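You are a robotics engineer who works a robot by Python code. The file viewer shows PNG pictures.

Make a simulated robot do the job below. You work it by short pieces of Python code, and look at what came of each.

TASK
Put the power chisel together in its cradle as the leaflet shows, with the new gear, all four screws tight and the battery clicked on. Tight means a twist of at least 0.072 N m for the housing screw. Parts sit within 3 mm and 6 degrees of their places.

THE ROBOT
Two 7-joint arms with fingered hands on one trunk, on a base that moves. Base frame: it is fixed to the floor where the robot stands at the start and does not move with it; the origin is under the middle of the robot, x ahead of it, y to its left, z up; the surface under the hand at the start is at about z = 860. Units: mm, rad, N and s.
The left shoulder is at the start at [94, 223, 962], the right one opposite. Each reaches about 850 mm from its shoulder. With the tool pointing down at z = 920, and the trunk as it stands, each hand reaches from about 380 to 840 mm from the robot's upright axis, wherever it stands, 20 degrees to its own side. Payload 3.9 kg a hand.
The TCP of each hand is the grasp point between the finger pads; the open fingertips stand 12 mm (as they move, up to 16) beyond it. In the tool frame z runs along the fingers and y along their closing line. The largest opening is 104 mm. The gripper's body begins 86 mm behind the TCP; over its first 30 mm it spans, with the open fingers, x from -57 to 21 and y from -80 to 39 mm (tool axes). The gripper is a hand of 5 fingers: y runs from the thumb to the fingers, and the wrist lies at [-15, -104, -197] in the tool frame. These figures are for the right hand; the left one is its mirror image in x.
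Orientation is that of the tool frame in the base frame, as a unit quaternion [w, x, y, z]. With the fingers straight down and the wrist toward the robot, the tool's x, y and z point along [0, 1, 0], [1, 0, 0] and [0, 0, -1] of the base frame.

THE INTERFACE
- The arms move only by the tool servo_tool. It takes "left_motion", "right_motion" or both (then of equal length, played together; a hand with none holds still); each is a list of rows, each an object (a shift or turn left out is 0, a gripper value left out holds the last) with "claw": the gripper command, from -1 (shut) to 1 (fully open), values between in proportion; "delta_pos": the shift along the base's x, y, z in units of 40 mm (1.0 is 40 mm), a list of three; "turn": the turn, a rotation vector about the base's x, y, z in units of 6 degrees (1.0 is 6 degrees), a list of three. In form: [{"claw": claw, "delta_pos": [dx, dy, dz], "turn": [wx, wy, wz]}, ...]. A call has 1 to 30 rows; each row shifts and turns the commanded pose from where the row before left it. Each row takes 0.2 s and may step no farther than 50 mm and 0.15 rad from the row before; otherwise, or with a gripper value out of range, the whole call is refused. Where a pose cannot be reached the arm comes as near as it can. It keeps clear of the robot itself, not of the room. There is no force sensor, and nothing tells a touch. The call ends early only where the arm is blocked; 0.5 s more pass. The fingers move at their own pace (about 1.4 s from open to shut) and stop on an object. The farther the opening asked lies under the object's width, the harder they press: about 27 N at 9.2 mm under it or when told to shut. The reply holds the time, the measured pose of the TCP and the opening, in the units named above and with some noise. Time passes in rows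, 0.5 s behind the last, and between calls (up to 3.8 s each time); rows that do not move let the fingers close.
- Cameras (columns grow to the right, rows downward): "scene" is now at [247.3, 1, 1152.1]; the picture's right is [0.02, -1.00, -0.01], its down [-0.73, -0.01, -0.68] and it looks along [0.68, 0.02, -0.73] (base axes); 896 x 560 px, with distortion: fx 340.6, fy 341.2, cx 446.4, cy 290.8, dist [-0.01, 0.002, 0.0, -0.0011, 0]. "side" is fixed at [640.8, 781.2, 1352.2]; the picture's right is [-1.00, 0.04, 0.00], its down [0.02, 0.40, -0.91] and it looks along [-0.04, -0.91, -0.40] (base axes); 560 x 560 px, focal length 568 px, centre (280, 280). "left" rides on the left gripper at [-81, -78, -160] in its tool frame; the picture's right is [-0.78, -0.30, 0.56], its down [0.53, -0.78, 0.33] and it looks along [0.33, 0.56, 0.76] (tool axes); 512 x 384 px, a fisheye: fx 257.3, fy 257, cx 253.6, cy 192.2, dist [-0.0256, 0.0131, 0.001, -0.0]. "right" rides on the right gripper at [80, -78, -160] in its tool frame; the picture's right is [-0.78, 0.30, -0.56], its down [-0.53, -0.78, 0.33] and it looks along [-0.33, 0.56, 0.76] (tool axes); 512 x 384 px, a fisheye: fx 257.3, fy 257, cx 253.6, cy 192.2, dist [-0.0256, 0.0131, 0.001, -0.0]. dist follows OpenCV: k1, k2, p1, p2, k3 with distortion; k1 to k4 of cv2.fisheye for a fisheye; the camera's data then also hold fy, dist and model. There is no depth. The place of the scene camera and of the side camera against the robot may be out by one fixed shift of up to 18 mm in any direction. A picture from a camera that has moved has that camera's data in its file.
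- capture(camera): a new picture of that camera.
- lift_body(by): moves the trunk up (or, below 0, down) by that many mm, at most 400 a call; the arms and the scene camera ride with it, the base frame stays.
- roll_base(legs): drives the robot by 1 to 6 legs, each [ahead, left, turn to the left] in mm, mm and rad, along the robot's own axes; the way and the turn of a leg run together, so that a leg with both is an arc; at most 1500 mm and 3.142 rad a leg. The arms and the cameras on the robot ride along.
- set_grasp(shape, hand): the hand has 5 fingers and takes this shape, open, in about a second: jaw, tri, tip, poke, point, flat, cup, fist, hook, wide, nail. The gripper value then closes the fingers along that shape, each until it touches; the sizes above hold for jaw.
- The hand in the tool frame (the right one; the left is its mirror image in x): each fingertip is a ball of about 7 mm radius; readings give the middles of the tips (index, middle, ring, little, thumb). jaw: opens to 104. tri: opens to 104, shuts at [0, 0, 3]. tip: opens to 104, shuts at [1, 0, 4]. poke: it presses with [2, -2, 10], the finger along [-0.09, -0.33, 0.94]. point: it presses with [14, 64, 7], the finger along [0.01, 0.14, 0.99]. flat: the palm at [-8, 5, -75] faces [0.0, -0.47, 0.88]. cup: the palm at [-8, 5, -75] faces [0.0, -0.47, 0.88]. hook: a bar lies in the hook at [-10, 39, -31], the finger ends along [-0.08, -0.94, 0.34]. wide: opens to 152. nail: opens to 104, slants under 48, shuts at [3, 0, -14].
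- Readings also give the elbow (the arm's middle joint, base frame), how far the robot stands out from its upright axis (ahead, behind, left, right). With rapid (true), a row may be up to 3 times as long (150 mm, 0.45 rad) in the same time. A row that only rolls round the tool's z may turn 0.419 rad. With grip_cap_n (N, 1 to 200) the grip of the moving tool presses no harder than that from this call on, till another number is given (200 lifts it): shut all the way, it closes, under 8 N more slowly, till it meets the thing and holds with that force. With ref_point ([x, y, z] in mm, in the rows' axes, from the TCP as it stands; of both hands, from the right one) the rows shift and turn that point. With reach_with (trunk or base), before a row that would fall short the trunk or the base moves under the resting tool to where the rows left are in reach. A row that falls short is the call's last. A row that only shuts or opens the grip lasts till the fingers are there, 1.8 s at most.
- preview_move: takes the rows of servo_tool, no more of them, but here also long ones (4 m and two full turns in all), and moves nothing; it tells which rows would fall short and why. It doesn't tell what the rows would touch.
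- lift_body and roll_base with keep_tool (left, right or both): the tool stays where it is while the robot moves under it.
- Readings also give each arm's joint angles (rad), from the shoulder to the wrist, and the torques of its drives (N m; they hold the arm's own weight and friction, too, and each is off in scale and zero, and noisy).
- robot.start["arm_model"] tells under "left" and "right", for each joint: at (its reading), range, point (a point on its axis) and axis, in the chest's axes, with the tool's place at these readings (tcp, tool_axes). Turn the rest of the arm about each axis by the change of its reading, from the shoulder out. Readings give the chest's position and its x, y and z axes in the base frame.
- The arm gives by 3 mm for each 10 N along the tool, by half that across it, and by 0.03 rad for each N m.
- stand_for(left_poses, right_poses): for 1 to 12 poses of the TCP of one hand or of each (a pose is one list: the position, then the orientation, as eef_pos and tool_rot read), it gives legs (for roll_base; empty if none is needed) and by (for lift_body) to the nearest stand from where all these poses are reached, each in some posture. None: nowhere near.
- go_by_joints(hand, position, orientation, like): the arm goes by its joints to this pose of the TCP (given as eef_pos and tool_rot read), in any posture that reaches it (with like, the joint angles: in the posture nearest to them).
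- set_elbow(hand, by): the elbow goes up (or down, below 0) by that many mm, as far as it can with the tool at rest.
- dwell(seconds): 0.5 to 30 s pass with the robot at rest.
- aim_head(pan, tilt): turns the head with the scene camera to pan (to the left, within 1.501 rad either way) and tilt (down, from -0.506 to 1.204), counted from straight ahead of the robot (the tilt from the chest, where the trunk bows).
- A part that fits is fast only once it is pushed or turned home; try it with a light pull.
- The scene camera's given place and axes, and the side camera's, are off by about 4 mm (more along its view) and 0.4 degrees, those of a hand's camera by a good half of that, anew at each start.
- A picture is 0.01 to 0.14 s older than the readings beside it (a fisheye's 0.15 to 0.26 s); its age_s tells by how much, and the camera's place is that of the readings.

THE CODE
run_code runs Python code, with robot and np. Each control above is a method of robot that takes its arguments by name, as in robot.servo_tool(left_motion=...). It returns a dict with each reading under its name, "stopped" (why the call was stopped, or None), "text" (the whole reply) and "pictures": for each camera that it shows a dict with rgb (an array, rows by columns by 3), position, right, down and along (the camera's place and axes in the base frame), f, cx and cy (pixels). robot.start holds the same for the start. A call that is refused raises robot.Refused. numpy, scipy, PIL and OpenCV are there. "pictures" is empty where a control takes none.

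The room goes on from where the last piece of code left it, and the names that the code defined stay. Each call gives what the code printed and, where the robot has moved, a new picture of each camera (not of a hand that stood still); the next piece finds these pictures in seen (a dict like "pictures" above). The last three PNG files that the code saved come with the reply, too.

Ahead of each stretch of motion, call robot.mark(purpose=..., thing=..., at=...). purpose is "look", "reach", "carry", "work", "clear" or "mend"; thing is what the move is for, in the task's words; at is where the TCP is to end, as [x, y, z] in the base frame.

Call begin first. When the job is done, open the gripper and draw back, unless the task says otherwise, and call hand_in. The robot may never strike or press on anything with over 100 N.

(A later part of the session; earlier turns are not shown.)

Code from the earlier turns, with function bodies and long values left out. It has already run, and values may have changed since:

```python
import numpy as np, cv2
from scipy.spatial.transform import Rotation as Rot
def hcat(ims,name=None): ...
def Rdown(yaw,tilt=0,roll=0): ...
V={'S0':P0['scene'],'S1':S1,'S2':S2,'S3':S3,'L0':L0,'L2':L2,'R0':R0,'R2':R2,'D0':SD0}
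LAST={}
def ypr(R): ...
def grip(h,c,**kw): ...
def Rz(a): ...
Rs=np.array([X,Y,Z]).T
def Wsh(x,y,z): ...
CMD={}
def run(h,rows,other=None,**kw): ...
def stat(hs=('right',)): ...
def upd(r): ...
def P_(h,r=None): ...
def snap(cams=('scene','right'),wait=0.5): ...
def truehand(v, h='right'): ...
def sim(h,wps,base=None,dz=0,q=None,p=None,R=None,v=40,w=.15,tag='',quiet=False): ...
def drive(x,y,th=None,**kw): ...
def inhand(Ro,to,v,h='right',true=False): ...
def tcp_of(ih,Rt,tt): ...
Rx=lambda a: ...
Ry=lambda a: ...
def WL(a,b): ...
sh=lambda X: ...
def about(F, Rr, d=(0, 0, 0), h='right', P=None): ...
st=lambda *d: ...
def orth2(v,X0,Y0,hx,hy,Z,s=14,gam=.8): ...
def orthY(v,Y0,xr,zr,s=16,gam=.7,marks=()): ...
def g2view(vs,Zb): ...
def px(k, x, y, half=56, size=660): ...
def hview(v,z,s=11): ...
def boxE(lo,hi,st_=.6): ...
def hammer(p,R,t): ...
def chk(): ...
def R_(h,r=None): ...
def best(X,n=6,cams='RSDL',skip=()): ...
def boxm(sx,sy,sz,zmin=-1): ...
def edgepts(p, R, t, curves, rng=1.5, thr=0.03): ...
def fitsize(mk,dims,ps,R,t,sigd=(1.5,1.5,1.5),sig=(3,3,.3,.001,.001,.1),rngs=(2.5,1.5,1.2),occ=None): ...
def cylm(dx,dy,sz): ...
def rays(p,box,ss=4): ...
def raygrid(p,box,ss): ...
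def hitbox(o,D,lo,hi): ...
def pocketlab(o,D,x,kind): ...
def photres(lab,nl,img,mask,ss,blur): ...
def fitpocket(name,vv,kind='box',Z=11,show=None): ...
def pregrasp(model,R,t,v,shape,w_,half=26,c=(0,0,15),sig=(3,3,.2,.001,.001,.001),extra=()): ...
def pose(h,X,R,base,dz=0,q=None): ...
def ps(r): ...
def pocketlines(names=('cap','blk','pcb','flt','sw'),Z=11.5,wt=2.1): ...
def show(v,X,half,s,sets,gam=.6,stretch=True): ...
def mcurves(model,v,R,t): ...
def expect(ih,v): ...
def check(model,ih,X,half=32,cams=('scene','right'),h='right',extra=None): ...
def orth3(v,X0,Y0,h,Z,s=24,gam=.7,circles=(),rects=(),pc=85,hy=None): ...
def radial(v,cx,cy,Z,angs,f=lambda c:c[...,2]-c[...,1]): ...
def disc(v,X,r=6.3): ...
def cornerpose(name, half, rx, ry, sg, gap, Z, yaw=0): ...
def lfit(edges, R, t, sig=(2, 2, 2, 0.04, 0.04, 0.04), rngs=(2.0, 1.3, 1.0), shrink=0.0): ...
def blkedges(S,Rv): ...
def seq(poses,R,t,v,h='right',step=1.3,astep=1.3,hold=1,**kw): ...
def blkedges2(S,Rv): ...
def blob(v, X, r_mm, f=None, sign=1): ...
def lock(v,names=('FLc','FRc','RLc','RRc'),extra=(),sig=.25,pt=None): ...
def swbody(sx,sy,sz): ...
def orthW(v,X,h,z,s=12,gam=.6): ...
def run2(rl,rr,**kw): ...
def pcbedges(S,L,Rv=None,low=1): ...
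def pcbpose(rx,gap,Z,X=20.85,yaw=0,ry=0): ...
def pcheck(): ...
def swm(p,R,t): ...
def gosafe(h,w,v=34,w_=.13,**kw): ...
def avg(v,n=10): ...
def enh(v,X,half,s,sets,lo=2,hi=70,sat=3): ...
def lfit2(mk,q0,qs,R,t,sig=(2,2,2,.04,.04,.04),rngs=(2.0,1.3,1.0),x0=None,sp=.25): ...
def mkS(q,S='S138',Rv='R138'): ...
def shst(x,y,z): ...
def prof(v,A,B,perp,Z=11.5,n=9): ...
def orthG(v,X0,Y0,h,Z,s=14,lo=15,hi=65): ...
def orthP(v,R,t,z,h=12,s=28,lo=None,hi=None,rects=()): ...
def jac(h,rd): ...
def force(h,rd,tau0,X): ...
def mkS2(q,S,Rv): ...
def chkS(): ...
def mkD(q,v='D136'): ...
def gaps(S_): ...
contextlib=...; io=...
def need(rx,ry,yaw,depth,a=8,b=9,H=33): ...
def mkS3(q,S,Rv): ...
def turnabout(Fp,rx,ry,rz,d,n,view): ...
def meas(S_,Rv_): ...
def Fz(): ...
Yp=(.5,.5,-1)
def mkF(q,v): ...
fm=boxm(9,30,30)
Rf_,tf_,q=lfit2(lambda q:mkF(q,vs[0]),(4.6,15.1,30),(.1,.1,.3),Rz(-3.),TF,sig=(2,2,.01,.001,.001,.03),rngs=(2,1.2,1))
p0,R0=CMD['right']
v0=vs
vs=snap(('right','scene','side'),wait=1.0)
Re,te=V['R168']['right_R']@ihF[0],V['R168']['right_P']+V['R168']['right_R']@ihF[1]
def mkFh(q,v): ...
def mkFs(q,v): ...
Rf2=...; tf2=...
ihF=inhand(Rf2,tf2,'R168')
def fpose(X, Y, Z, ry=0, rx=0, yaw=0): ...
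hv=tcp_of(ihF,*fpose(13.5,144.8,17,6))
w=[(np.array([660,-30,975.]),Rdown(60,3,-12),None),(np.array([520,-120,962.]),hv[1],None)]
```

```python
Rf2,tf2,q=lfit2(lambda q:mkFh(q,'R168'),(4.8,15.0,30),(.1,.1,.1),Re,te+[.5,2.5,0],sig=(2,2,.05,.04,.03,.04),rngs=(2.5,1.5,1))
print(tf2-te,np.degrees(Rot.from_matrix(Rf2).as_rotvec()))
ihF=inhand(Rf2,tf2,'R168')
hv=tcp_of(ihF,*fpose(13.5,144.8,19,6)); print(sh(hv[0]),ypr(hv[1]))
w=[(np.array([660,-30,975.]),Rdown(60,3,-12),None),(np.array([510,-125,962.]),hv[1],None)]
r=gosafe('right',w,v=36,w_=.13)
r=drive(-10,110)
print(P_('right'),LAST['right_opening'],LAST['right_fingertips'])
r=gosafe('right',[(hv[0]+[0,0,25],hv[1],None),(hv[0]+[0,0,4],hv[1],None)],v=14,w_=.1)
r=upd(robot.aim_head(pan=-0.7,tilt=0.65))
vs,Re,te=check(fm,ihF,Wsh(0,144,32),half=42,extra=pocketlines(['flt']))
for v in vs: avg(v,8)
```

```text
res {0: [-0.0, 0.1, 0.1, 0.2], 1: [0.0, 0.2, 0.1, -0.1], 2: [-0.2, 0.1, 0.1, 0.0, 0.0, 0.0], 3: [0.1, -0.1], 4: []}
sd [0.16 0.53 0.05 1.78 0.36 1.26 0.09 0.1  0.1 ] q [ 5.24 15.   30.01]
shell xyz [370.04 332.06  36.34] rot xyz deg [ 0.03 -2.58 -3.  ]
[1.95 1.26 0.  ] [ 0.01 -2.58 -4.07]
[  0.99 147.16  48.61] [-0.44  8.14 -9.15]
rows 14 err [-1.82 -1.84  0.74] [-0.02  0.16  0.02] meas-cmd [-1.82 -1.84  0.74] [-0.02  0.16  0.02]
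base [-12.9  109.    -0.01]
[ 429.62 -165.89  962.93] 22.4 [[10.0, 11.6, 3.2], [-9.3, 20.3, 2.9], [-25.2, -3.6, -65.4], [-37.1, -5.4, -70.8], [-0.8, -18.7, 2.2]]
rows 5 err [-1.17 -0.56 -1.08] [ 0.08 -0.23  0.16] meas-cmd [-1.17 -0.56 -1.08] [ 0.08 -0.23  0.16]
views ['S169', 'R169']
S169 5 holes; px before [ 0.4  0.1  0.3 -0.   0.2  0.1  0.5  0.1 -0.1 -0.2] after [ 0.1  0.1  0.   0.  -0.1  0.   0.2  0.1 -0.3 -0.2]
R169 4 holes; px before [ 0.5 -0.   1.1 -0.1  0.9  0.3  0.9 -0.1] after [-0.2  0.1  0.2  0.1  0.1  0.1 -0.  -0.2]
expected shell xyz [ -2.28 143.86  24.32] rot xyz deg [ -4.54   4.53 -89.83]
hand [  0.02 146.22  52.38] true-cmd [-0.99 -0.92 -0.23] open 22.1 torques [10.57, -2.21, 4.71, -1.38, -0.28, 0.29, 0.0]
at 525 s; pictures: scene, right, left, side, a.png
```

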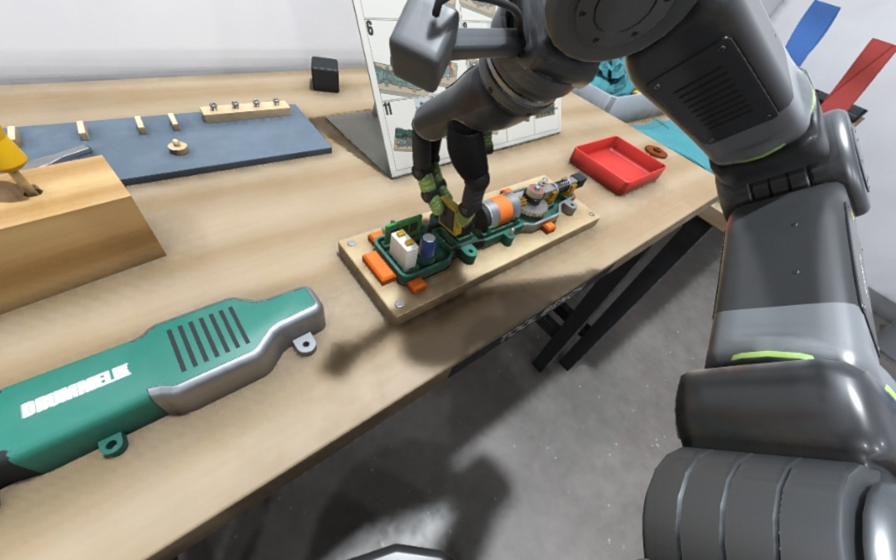

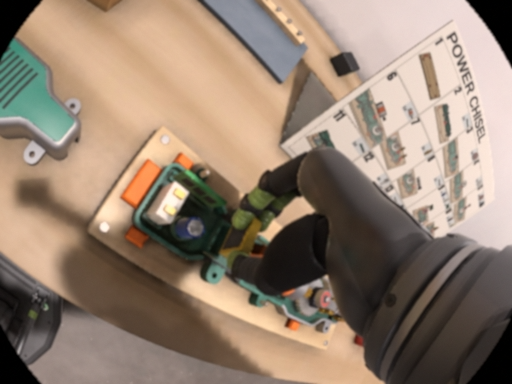

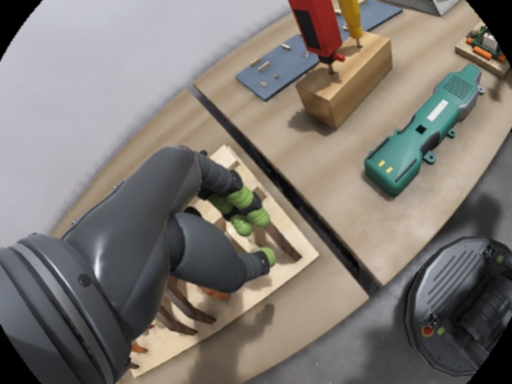

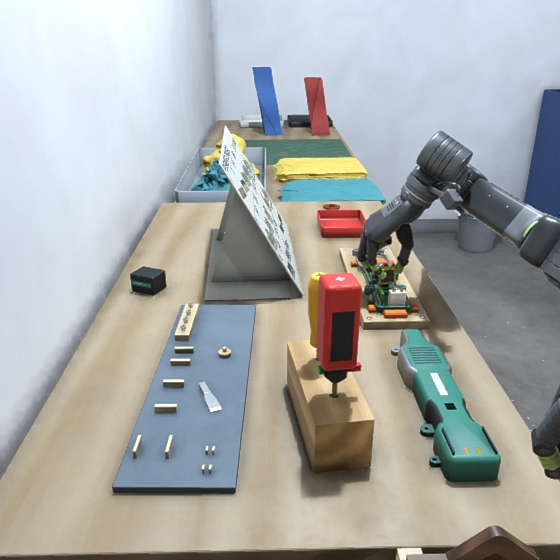

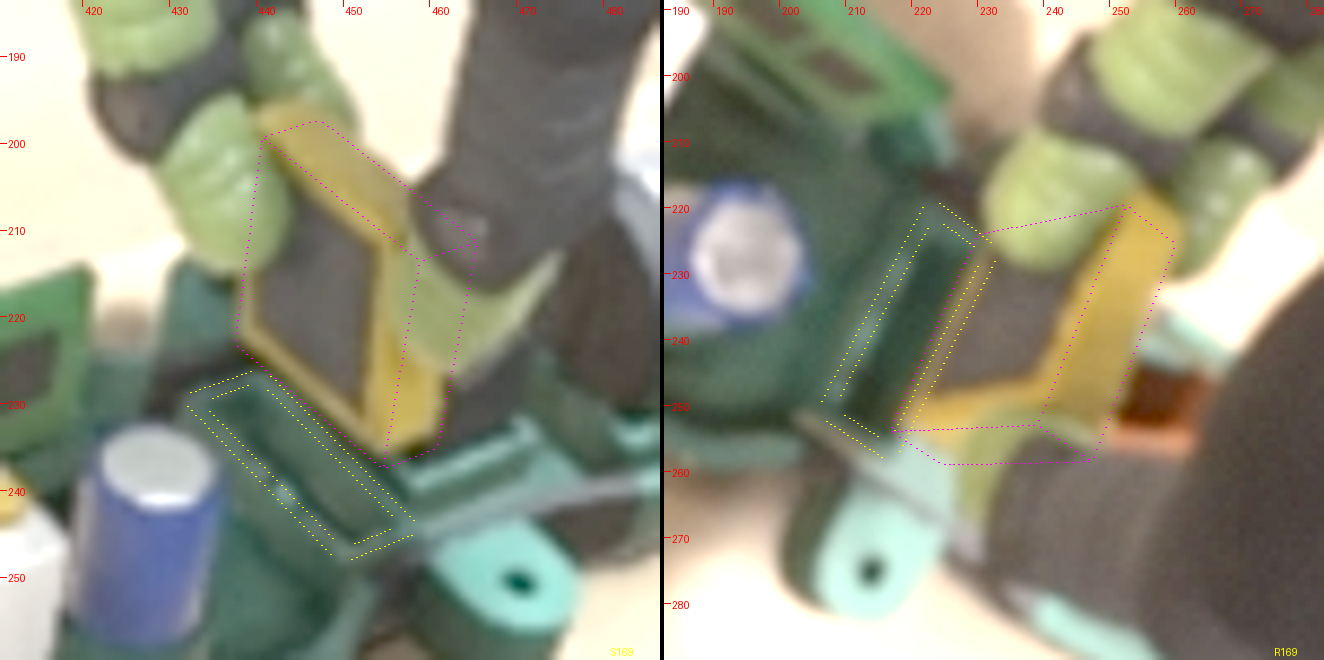

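```python
Yq=(.6,.4,-1)
def mkFp(q,S,Rv,bot=True):
    a,b,H,m=q
    E=[(S,(a,-b+8,H),(a,b-9,H),(0,0,H),(-.3,-.3,-1)),(S,(-a+1,b,H),(a-1,b,H),(0,0,H),(1,-.5,-.5)),
       (S,(-a,-b+m,m+1),(-a,-b+m,H-m-1),(-a,-b,15),1),(S,(-a,-b+m+1,H-m),(-a,b-m-5,H-m),(-a,0,H),1),(S,(-a,b-m,m+1),(-a,b-m,10),(-a,b,6),1),
       (S,(-a,b,1),(-a,b,10),(-a,0,5),(1,0,-1)),(S,(a,-b,1),(a,-b,10),(0,-b,5),(1,0,-1)),
       (Rv,(a,-b+3,H),(a,b-12,H),(0,0,H),(1,0,-1)),(Rv,(-a+1,b,H),(a-1,b,H),(0,0,H),(1,-.5,-.5)),(Rv,(-a,-b+m+1,H-m),(-a,b-m-8,H-m),(-a,0,H),1),
       (Rv,(-a,-b+m,m+1),(-a,-b+m,H-m-3),(-a,-b,15),1)]
    if bot: E+=[(S,(-a,-b+1,0),(-a,b-1,0),(-a,0,15),(1,0,0)),(S,(-a+1,-b,0),(a-1,-b,0),(0,-b,10),(1,0,-1)),(S,(-a,-b+m+1,m),(-a,b-m-1,m),(-a,0,0),(1,0,-1)),
       (Rv,(-a,-b+1,0),(-a,b-5,0),(-a,0,15),(1,0,0))]
    return E
def frel(R,t):
    rv=np.degrees(Rot.from_matrix(Rs.T@R@Rz(90)).as_rotvec())
    print('rot',rv.round(1),'far edge',sh(t+R@[0,15,0]).round(2),'near edge',sh(t+R@[0,-15,0]).round(2),'top',sh(t+R@[0,0,30]).round(2))
Rf3,tf3,q=lfit2(lambda q:mkFp(q,'S169','R169'),(4.6,15.0,30,2.6),(.3,.2,.3,.4),Re,te+Rs@np.array([1.5,0,.5]),sig=(2,2,2,.05,.05,.05),rngs=(2.5,1.5,1,1))
frel(Rf3,tf3)
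hcat([show(v,tf3+[0,0,12],34,760,[((255,0,255),mcurves(boxm(2*q[0],2*q[1],q[2]),v,Rf3,tf3)),((255,255,0),pocketlines(['flt']))],gam=.7) for v in vs],'a.png')
```

```text
res {0: [-0.2, -0.2, 0.1], 1: [0.3], 2: [-0.0, -0.2, -0.0, 0.1, -0.0], 3: [-0.0, -0.1, -0.1], 4: [0.1], 5: [-0.1, 0.1], 6: [0.0, 0.0], 7: [0.2, -0.1, -0.1], 8: [0.1], 9: [0.1, 0.1, -0.2], 10: [-0.2, 0.1, -0.0, 0.1], 11: [0.2, 0.2, 0.1, 0.0, -0.1, 0.0, 0.1], 12: [0.1], 13: [-0.1, 0.1, 0.1, 0.2, 0.3], 14: [-0.2, -0.0, 0.1, 0.1, 0.1, 0.0]}
sd [0.3  0.27 0.34 0.61 0.84 0.77 0.1  0.18 0.38 0.19] q [ 4.39 15.35 30.43  3.56]
shell xyz [ -1.95 144.65  26.83] rot xyz deg [ -7.85   4.8  -91.72]
rot [-1.9  8.  -1.9] far edge [ 12.9  144.12  24.75] near edge [-16.79 145.18  28.91] top [  2.25 145.59  56.52]
at 525 s; pictures: a.png
```

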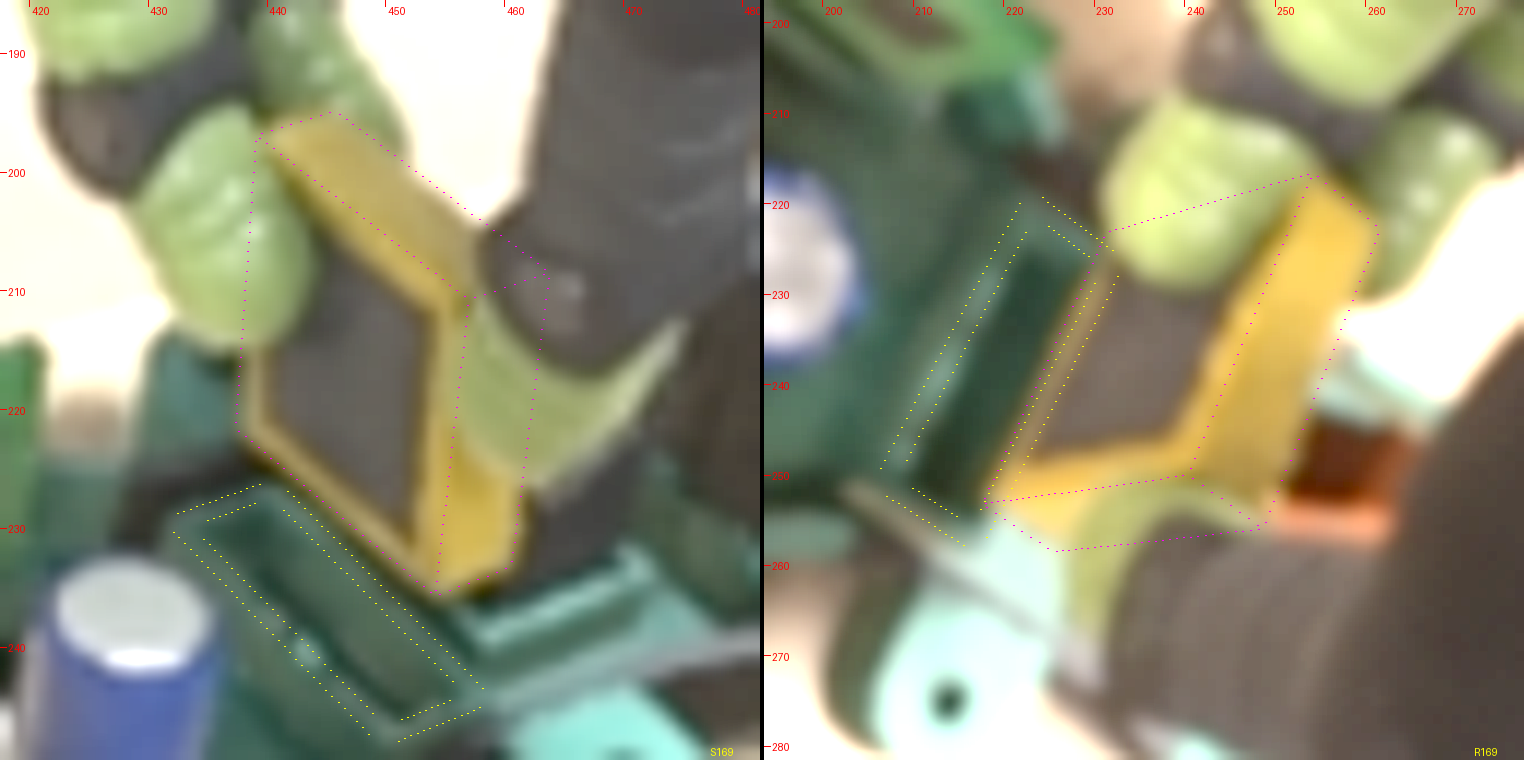

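```python
FQ=q.copy(); ihF=inhand(Rf3,tf3,'R169',true=True); fm=boxm(8.9,30.4,30.3)
def seq2(poses,R,t,v,step,hold=1): return seq(poses,R,t,v,step=step,astep=1.5,hold=hold)
r=seq2([fpose(13.4,144.8,17,6.5)],Rf3,tf3,'R169',3,hold=0)
r=run('right',[shst(0,0,-2),shst(0,0,-1.8),shst(0,0,0)])
def Fnow(X=None):
    F,res=force('right',LAST,TAU0,Wsh(10,145,12) if X is None else X); return Rs.T@F
def chkF(bot=True):
    vs=snap(('scene','right'))
    with contextlib.redirect_stdout(io.StringIO()):
        for v in vs: lock(v); avg(v,8)
        Re,te=expect(ihF,vs[1])
        R,t,q=lfit2(lambda q:mkFp(q,vs[0],vs[1],bot),FQ,(.01,)*4,Re,te,sig=(1.5,1.5,1.5,.03,.03,.03),rngs=(1.6,1.2,1))
    print('expected',end=' '); frel(Re,te); print('fit     ',end=' '); frel(R,t)
    P=truehand(vs[1])[0]; print('hand',sh(P).round(2),'true-cmd',(P-CMD['right'][0]).round(2),'torques',LAST['right_joint torques'],'open',LAST['right_opening'],'J',LAST['right_joint angles'])
    hcat([show(v,t+[0,0,8],32,700,[((255,0,255),mcurves(fm,v,R,t)),((255,255,0),pocketlines(['flt']))],gam=.7) for v in vs],'a.png'); return vs,R,t
vs,Rf3,tf3=chkF(); TAU0=np.array(LAST['right_joint torques'])
```

```text
rows 3
views ['S170', 'R170']
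expected rot [0.1 6.6 0. ] far edge [ 14.99 145.03  13.8 ] near edge [-14.81 145.02  17.26] top [  3.55 144.97  45.33]
fit      rot [0.1 7.4 0.7] far edge [ 14.7  145.34  14.06] near edge [-15.05 145.    17.93] top [  3.69 145.14  45.74]
hand [  1.4  145.69  41.16] true-cmd [ 0.66 -0.77  0.4 ] torques [10.41, -2.57, 5.05, -1.38, -0.28, 0.35, -0.01] open 23.2 J [2.26, 1.241, -1.351, 2.288, 1.55, -1.733, 0.937]
at 527 s; pictures: scene, right, side, a.png
```

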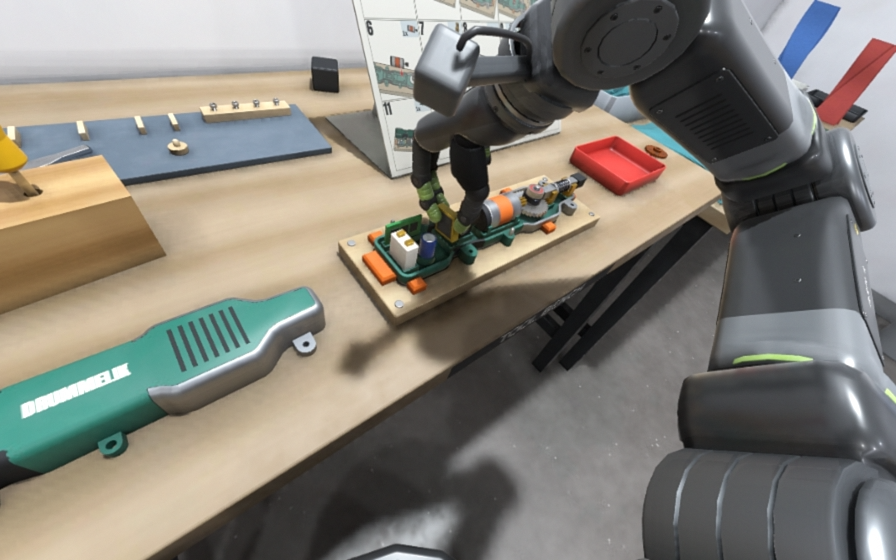

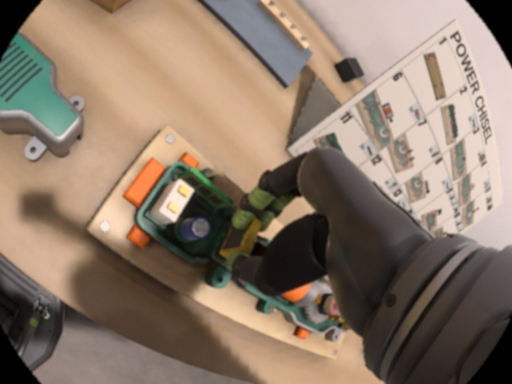

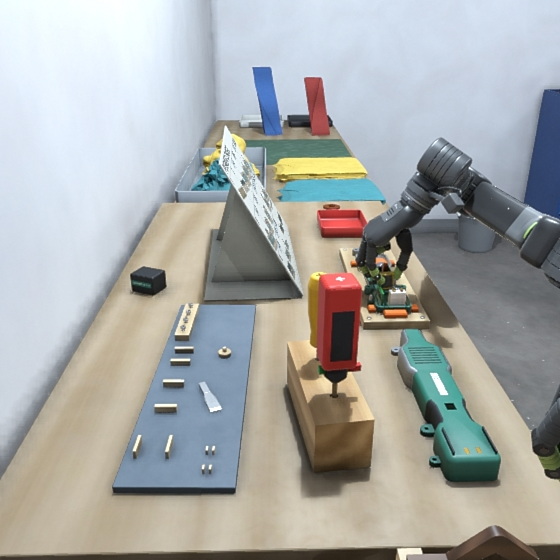

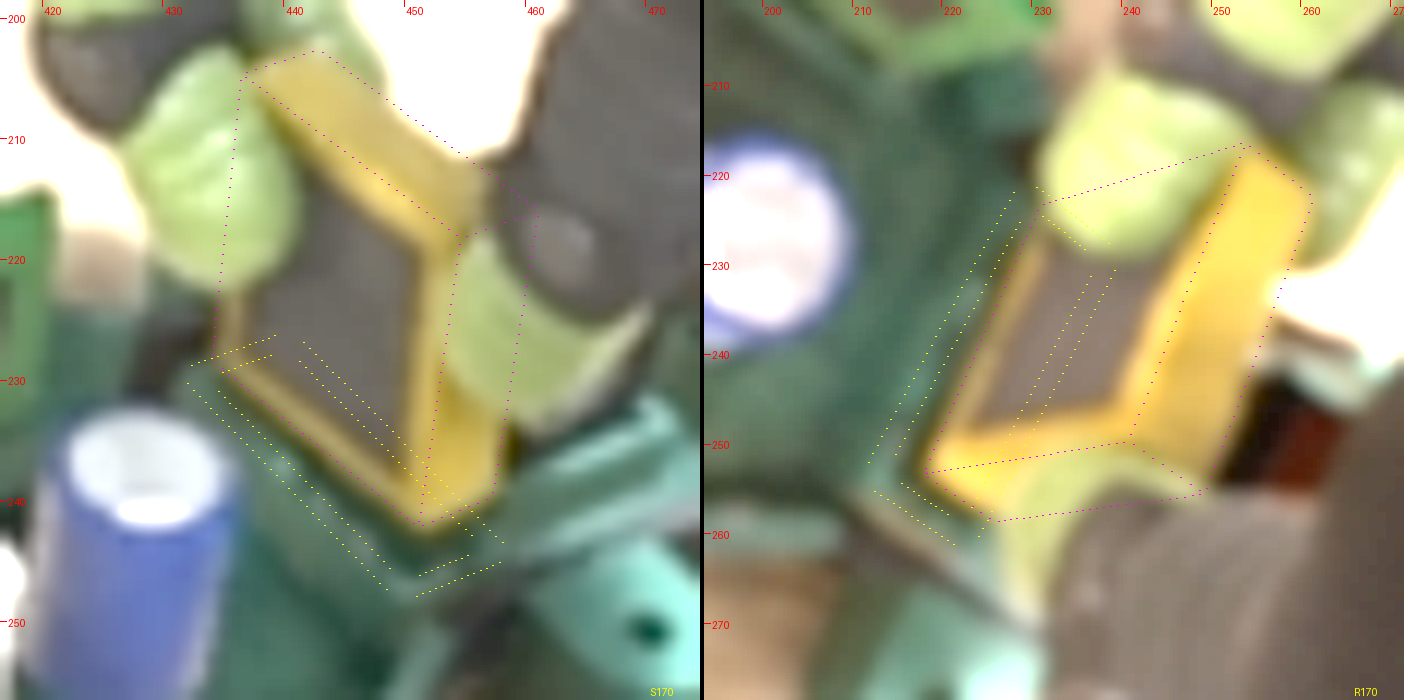

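```python
r=run('right',[shst(-1.7,-.4,-1.0),shst(0,0,-1.5),shst(0,0,-1.5),shst(0,0,0)]); print(Fnow().round(1))
vs,Rf3,tf3=chkF(); print(Fnow().round(1))
```

```text
[-0.4  1.1  6. ]
views ['S171', 'R171']
expected rot [0.1 6.4 0. ] far edge [ 13.57 145.66  11.74] near edge [-16.24 145.63  15.07] top [  2.   145.57  43.22]
fit      rot [-1.7  6.4  1.1] far edge [ 13.71 144.87  12.53] near edge [-16.09 144.35  15.89] top [  2.16 145.54  44.01]
hand [ -0.13 146.3   39.04] true-cmd [0.85 0.23 2.28] torques [8.33, -1.74, 2.93, -1.0, -0.05, -0.12, -0.07] open 21.9 J [2.255, 1.248, -1.349, 2.3, 1.543, -1.728, 0.941]
[-0.9  1.5  6.7]
at 529 s; pictures: scene, side, a.png
```

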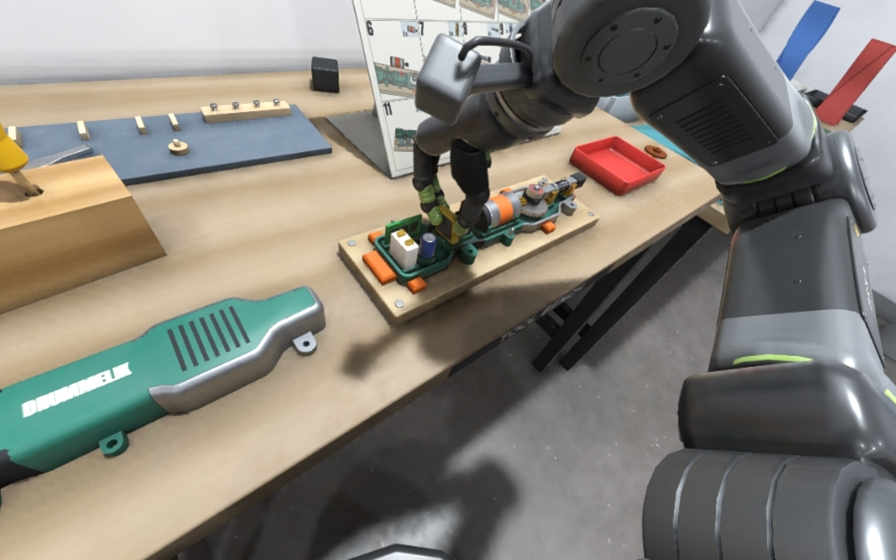

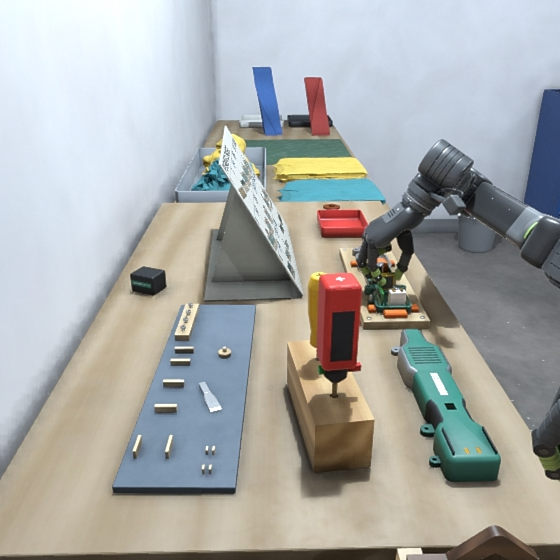

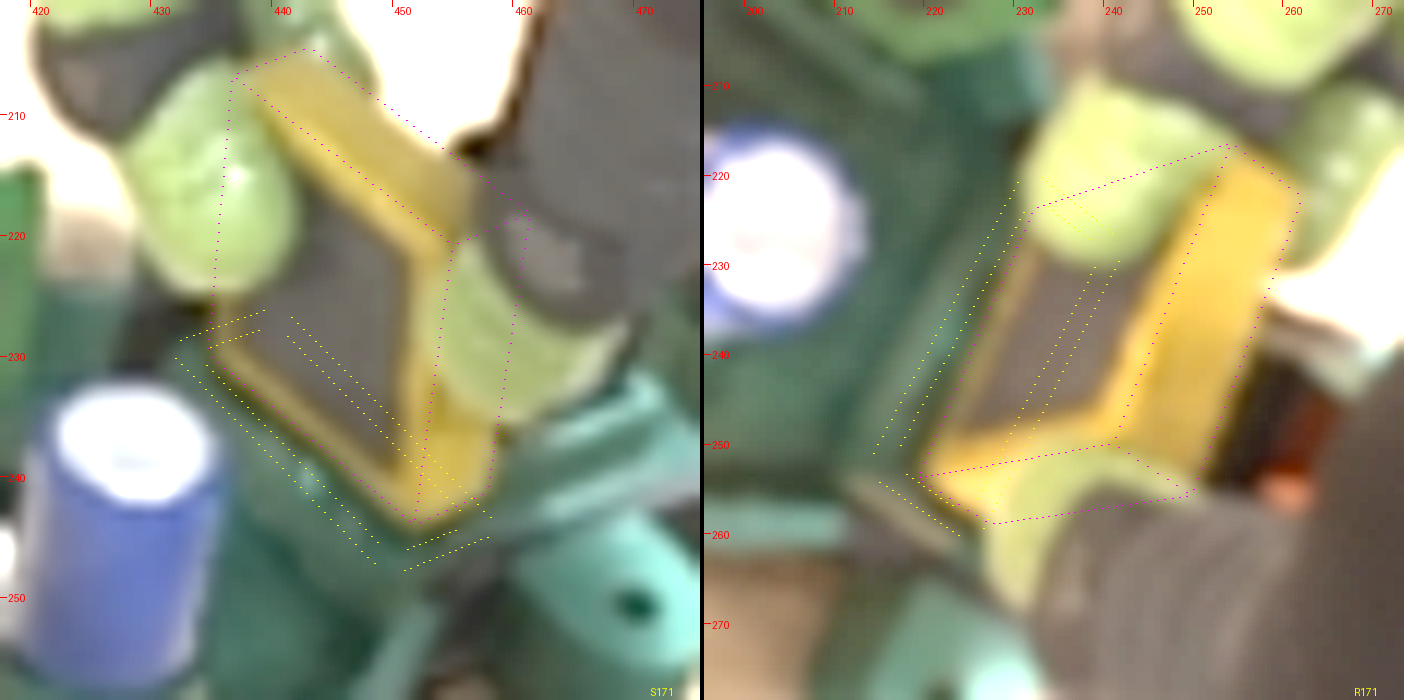

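```python
r=run('right',[shst(0,.5,1.2)]); print(Fnow().round(1),sh(P_('right')).round(1))
for i in range(3):
    r=run('right',[shst(0,.6,0)]); F=Fnow(); print(F.round(1),sh(P_('right')).round(1))
    if F[2]<1.0: break
vs,Rf3,tf3=chkF(); print(Fnow().round(1))
```

```text
[0.1 0.8 4.9] [  1.1 147.2  38.7]
[0.3 0.6 3.4] [  0.7 147.5  39. ]
[-0.6  0.2  4.5] [  0.8 147.7  39.1]
[-1.4  0.1  6.2] [  0.9 147.7  39. ]
views ['S172', 'R172']
expected rot [ 0.1  6.5 -0. ] far edge [ 13.7  146.82  11.79] near edge [-16.11 146.81  15.19] top [  2.2  146.74  43.3 ]
fit      rot [-5.   6.9  0.7] far edge [ 14.03 144.44  12.04] near edge [-15.76 144.22  15.63] top [  2.69 146.95  43.51]
hand [  0.06 147.46  39.12] true-cmd [ 1.02 -0.91  1.16] torques [8.51, -2.28, 3.68, -0.66, 0.04, 0.11, -0.03] open 21.9 J [2.255, 1.243, -1.349, 2.302, 1.543, -1.73, 0.948]
[-0.3  0.4  5.1]
at 531 s; pictures: scene, side, a.png
```

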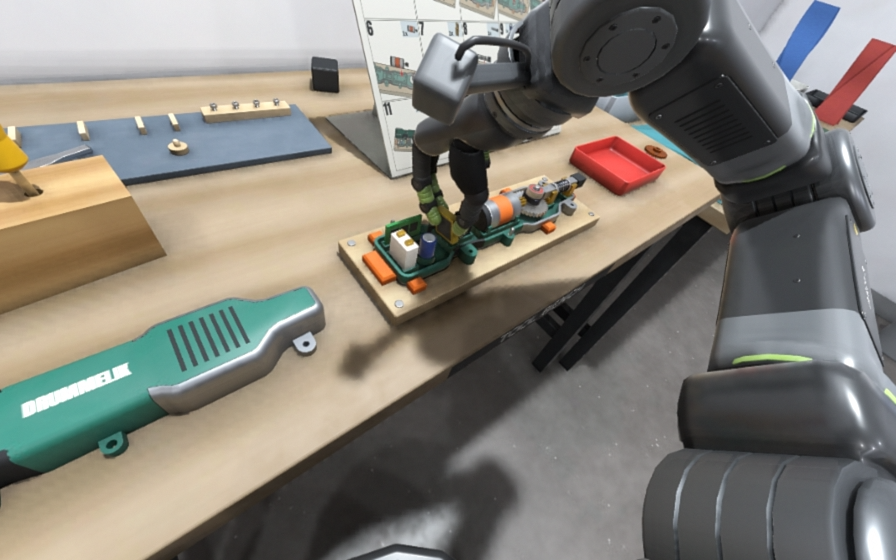

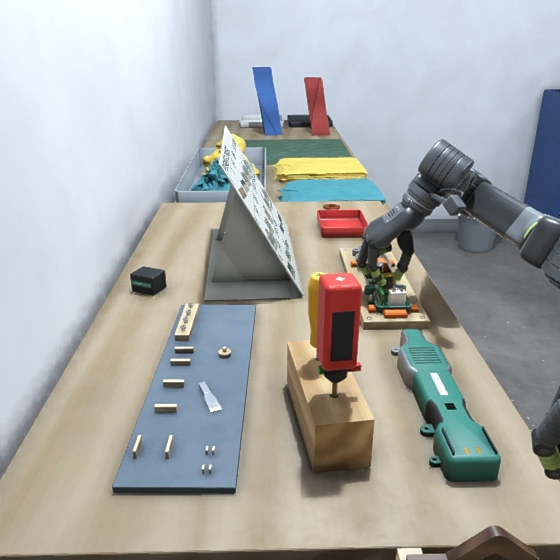

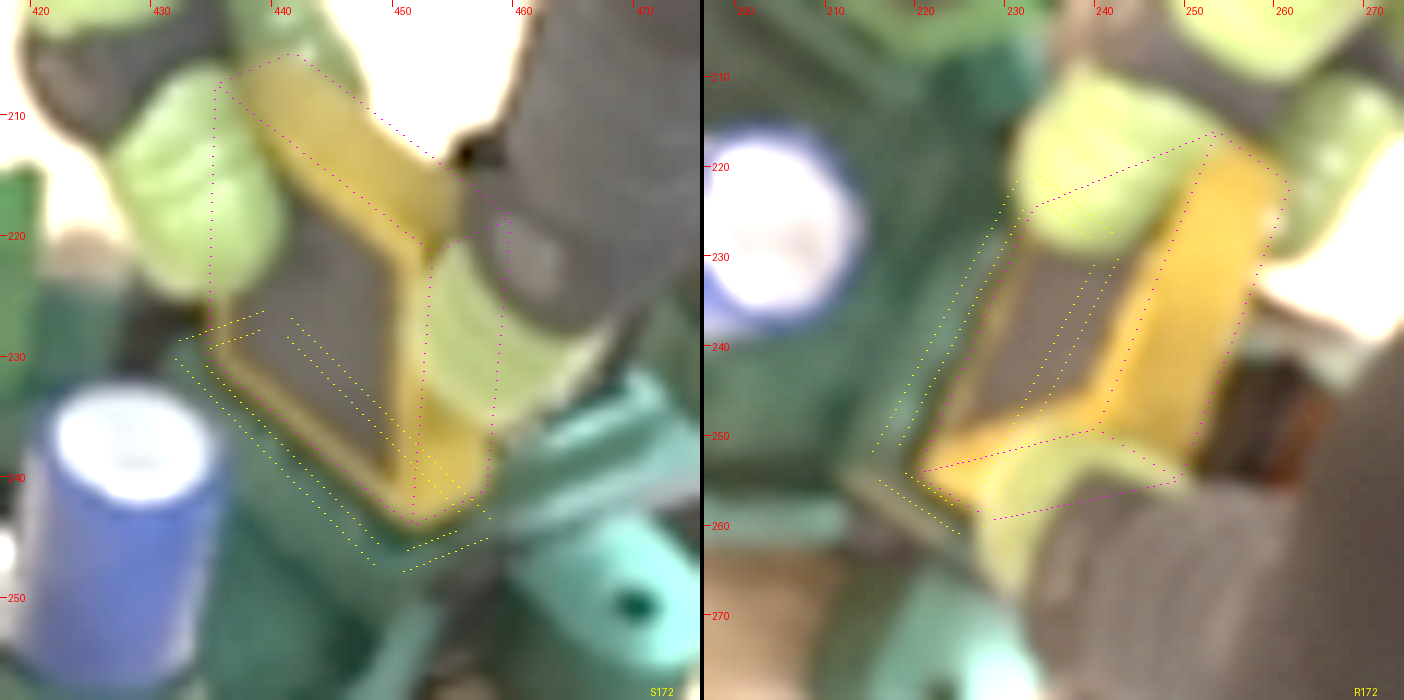

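```python
r=run('right',[shst(0,-.4,1.0),shst(0,-.2,.7)]); print(Fnow().round(1),sh(P_('right')).round(1))
vs,Rf3,tf3=chkF(); print(Fnow().round(1))
```

```text
[-0.7 -0.4  1.5] [ -1.5 147.5  38.5]
views ['S173', 'R173']
expected rot [0.1 6.6 0. ] far edge [ 12.6  146.73  11.96] near edge [-17.2  146.71  15.42] top [  1.17 146.68  43.49]
fit      rot [-2.5  7.3  2.4] far edge [ 12.85 145.84  11.43] near edge [-16.88 144.68  15.29] top [  1.79 146.63  43.09]
hand [ -0.98 147.4   39.32] true-cmd [-0.01 -0.35 -0.34] torques [10.01, -2.72, 4.93, -1.42, -0.17, 0.5, 0.02] open 23.4 J [2.257, 1.241, -1.347, 2.3, 1.548, -1.735, 0.948]
[-0.3 -0.7  0.8]
at 532 s; pictures: scene, side, a.png
```

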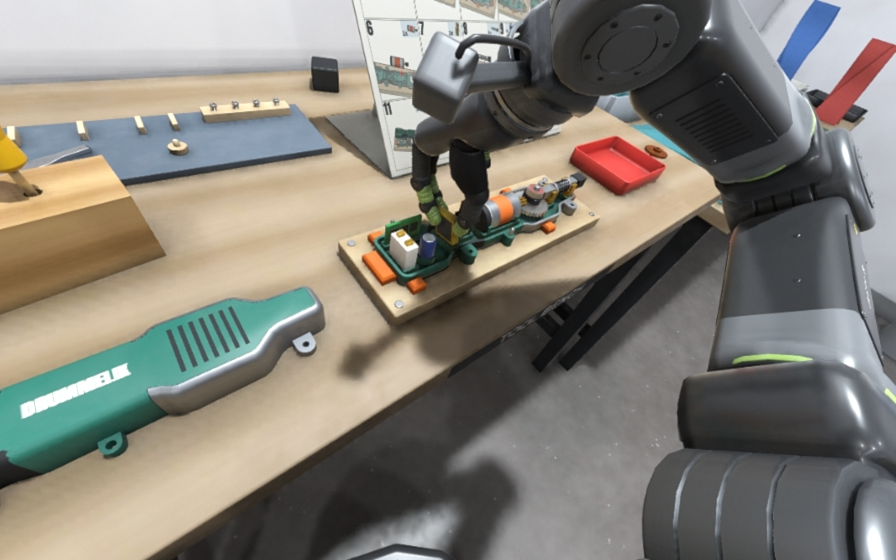

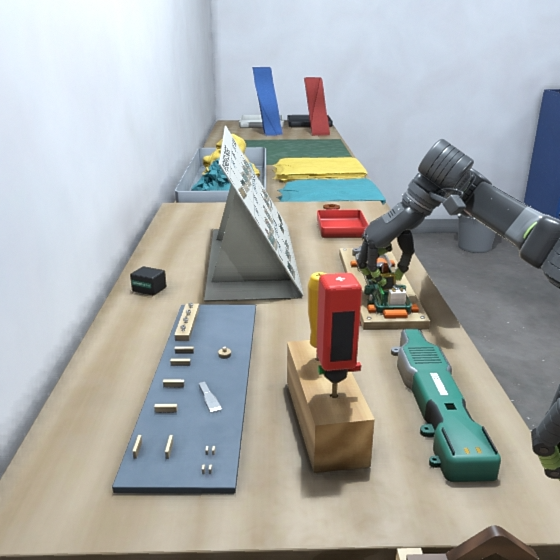

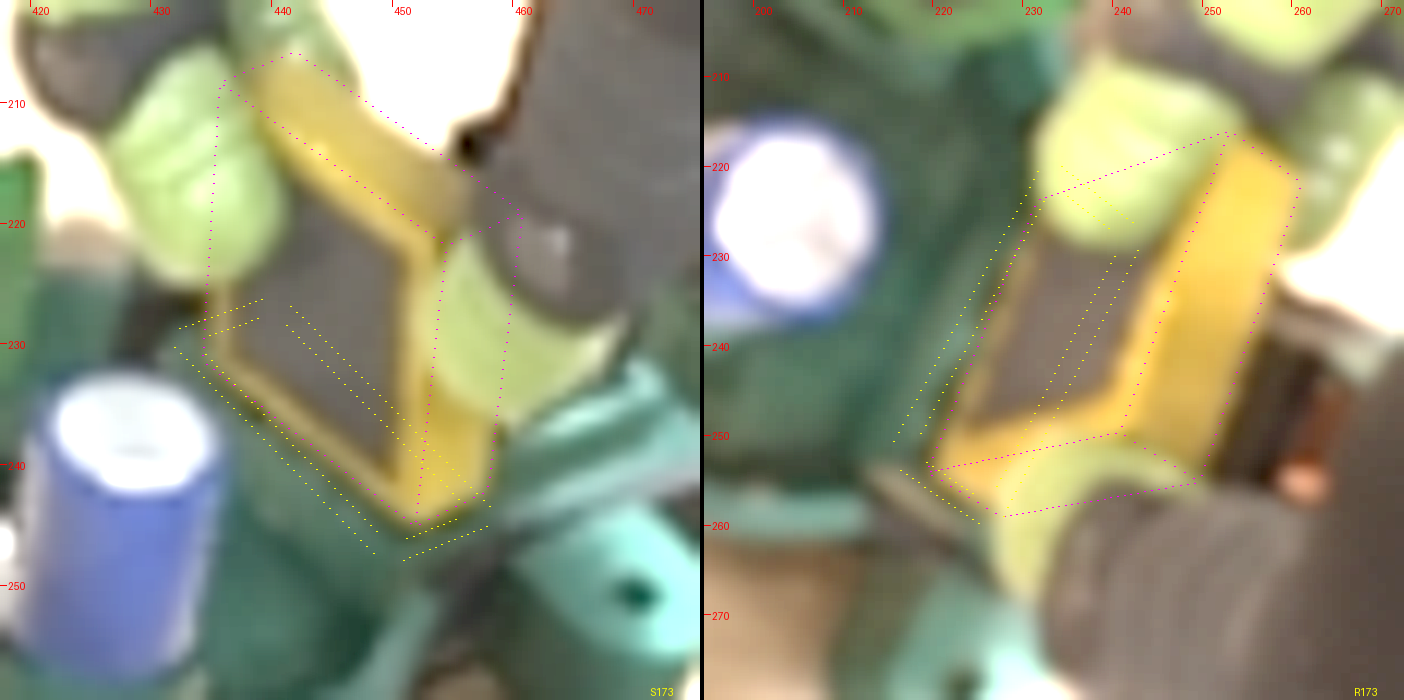

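```python
r=run('right',[shst(.5,-.4,-1.1),shst(1.2,-.2,-.6),shst(0,0,0)]); print(Fnow().round(1),sh(P_('right')).round(1))
vs,Rf3,tf3=chkF(); print(Fnow().round(1))
```

```text
[-2.1 -0.8  2. ] [  2.4 147.2  37.9]
views ['S174', 'R174']
expected rot [ 0.2  6.7 -0. ] far edge [ 14.65 146.78   9.5 ] near edge [-15.15 146.79  13.02] top [  3.27 146.69  41.05]
fit      rot [-2.7  7.1 -0. ] far edge [ 14.72 145.44   9.12] near edge [-15.05 145.53  12.84] top [  3.55 146.89  40.71]
hand [  1.11 147.41  36.88] true-cmd [ 0.39  0.26 -1.08] torques [10.62, -1.94, 5.35, -1.09, -0.16, 0.49, 0.03] open 23.2 J [2.248, 1.241, -1.351, 2.299, 1.539, -1.728, 0.946]
[ 0.6 -0.7 -0.8]
at 534 s; pictures: scene, side, a.png
```

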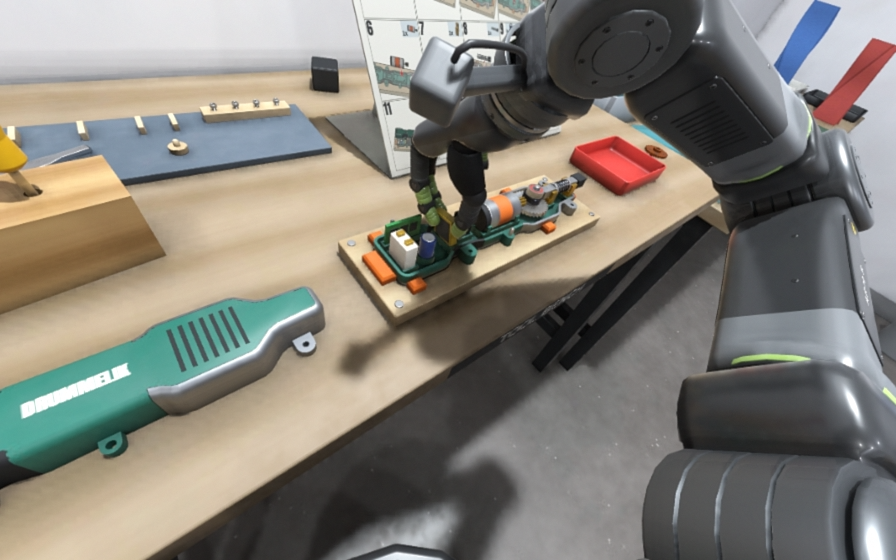

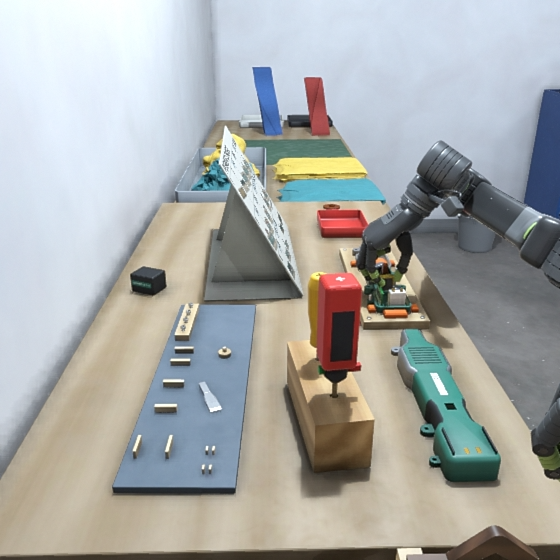

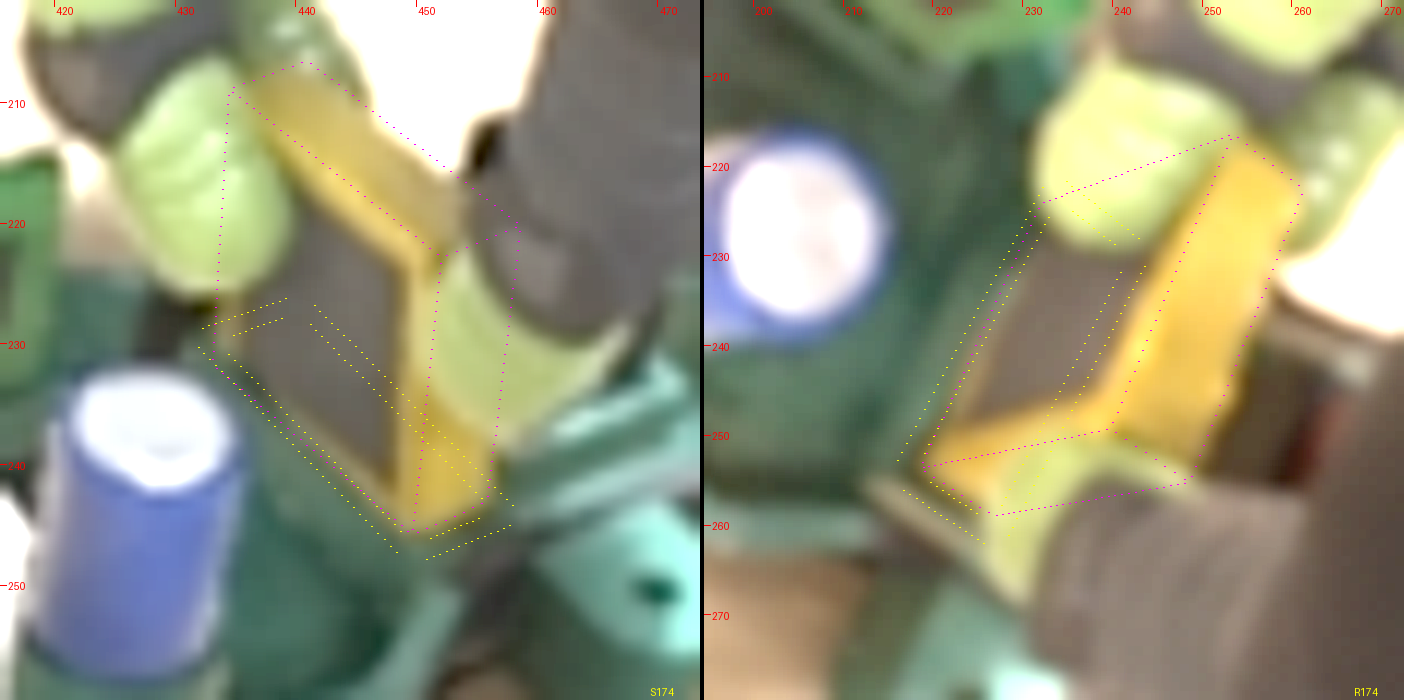

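```python
rows=[shst(.3,-1.2,0)]+turnabout(Wsh(15,145,9),0,-3,0,(.2,-.2,-.9),3,'R174')+[shst(0,0,0)]
r=run('right',rows); print(Fnow().round(1),sh(P_('right')).round(1))
vs,Rf3,tf3=chkF(bot=False); print(Fnow().round(1))
```

```text
[-0.8  0.3  1.1] [  0.8 147.1  35.7]
views ['S175', 'R175']
expected rot [-0.1  4.1 -0.1] far edge [ 15.   145.38   8.89] near edge [-14.92 145.41  11.02] top [  2.17 145.43  39.88]
fit      rot [-0.8  4.8  0.4] far edge [ 15.02 145.06   8.44] near edge [-14.87 144.88  10.96] top [  2.6  145.41  39.59]
hand [  0.2  146.14  35.62] true-cmd [ 0.43  0.38 -0.68] torques [9.71, -2.58, 4.8, -1.85, -0.4, 0.35, -0.05] open 22.5 J [2.244, 1.265, -1.344, 2.339, 1.506, -1.709, 0.956]
[-1.2  0.5  1.4]
at 536 s; pictures: scene, side, a.png
```

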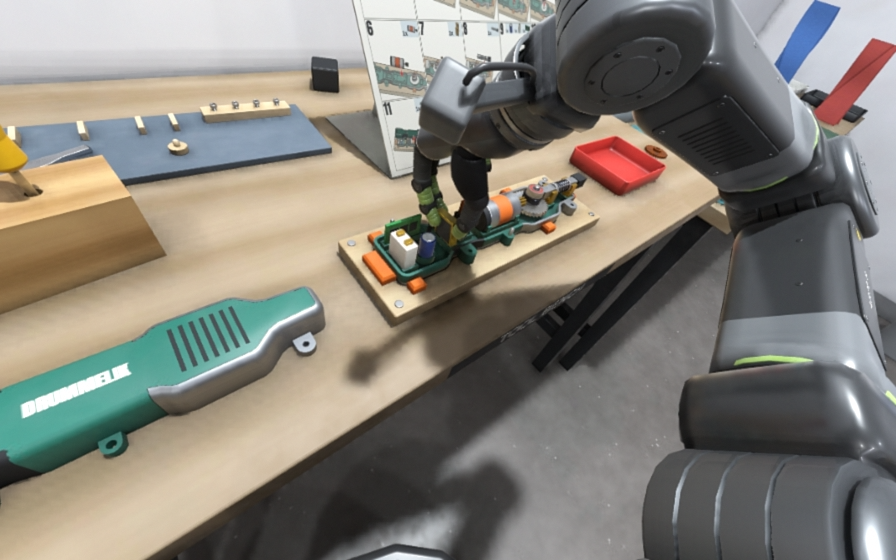

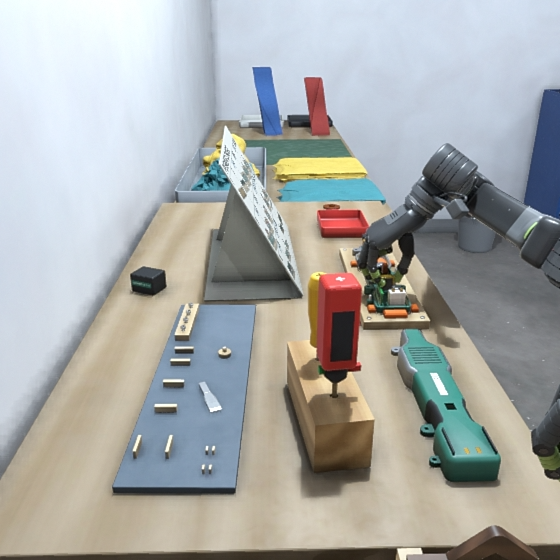

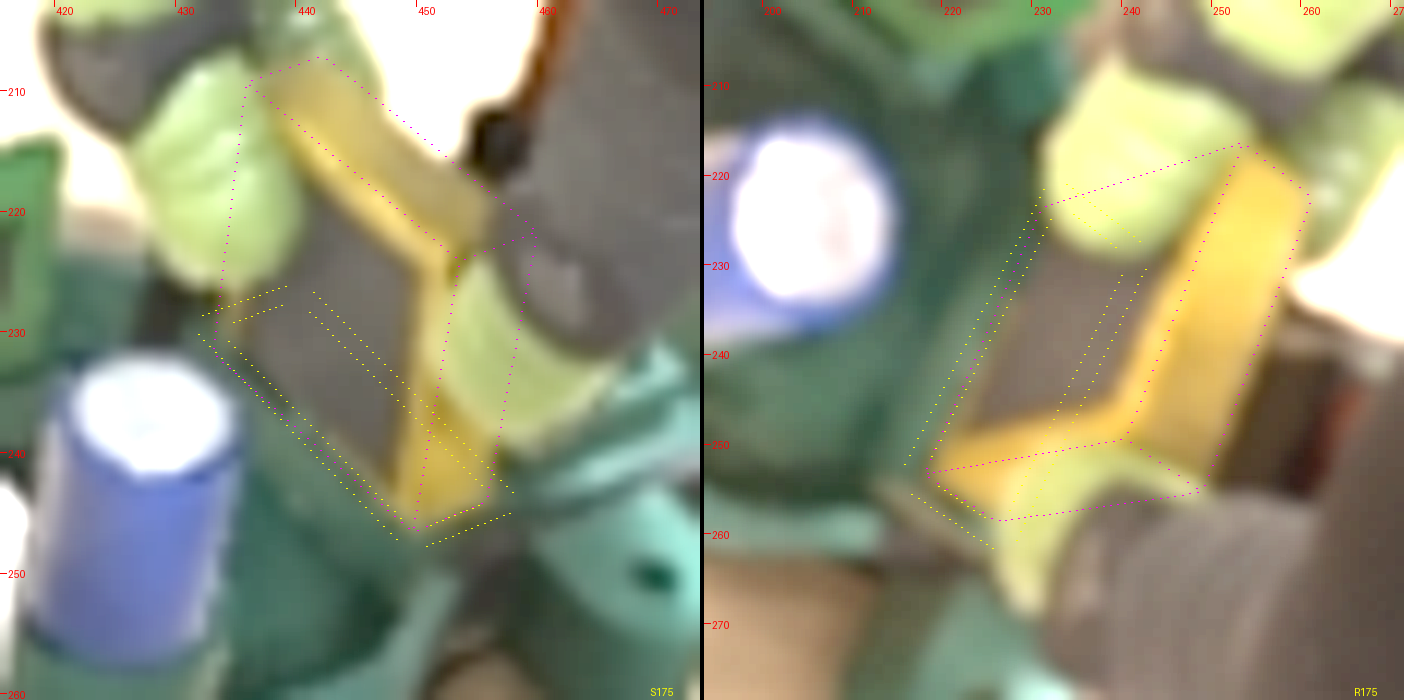

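```python
rows=turnabout(Wsh(15,145,8.4),0,-4.3,0,(-.3,-.2,-4.8),5,'R175')+[shst(0,0,0)]
r=run('right',rows); print(Fnow().round(1),sh(P_('right')).round(1),r['stopped'])
vs,Rf3,tf3=chkF(bot=False); print(Fnow().round(1))
```

```text
[-4.9  0.7  5.6] [ -3.3 146.5  30.5] None
views ['S176', 'R176']
expected rot [ 0.1 -0.9 -0.3] far edge [ 12.95 145.86   5.34] near edge [-17.05 146.     4.86] top [ -2.54 145.89  35.1 ]
fit      rot [-1.7  2.4 -3.6] far edge [ 13.32 144.56   4.11] near edge [-16.59 146.49   5.33] top [ -0.36 146.35  34.68]
hand [ -4.12 146.62  30.68] true-cmd [-1.58  1.1   0.37] torques [7.83, -1.94, 3.45, -1.64, -0.67, 0.43, -0.04] open 16.6 J [2.231, 1.316, -1.337, 2.424, 1.435, -1.663, 0.995]
[-6.   0.9  7.5]
at 538 s; pictures: scene, right, side, a.png
```

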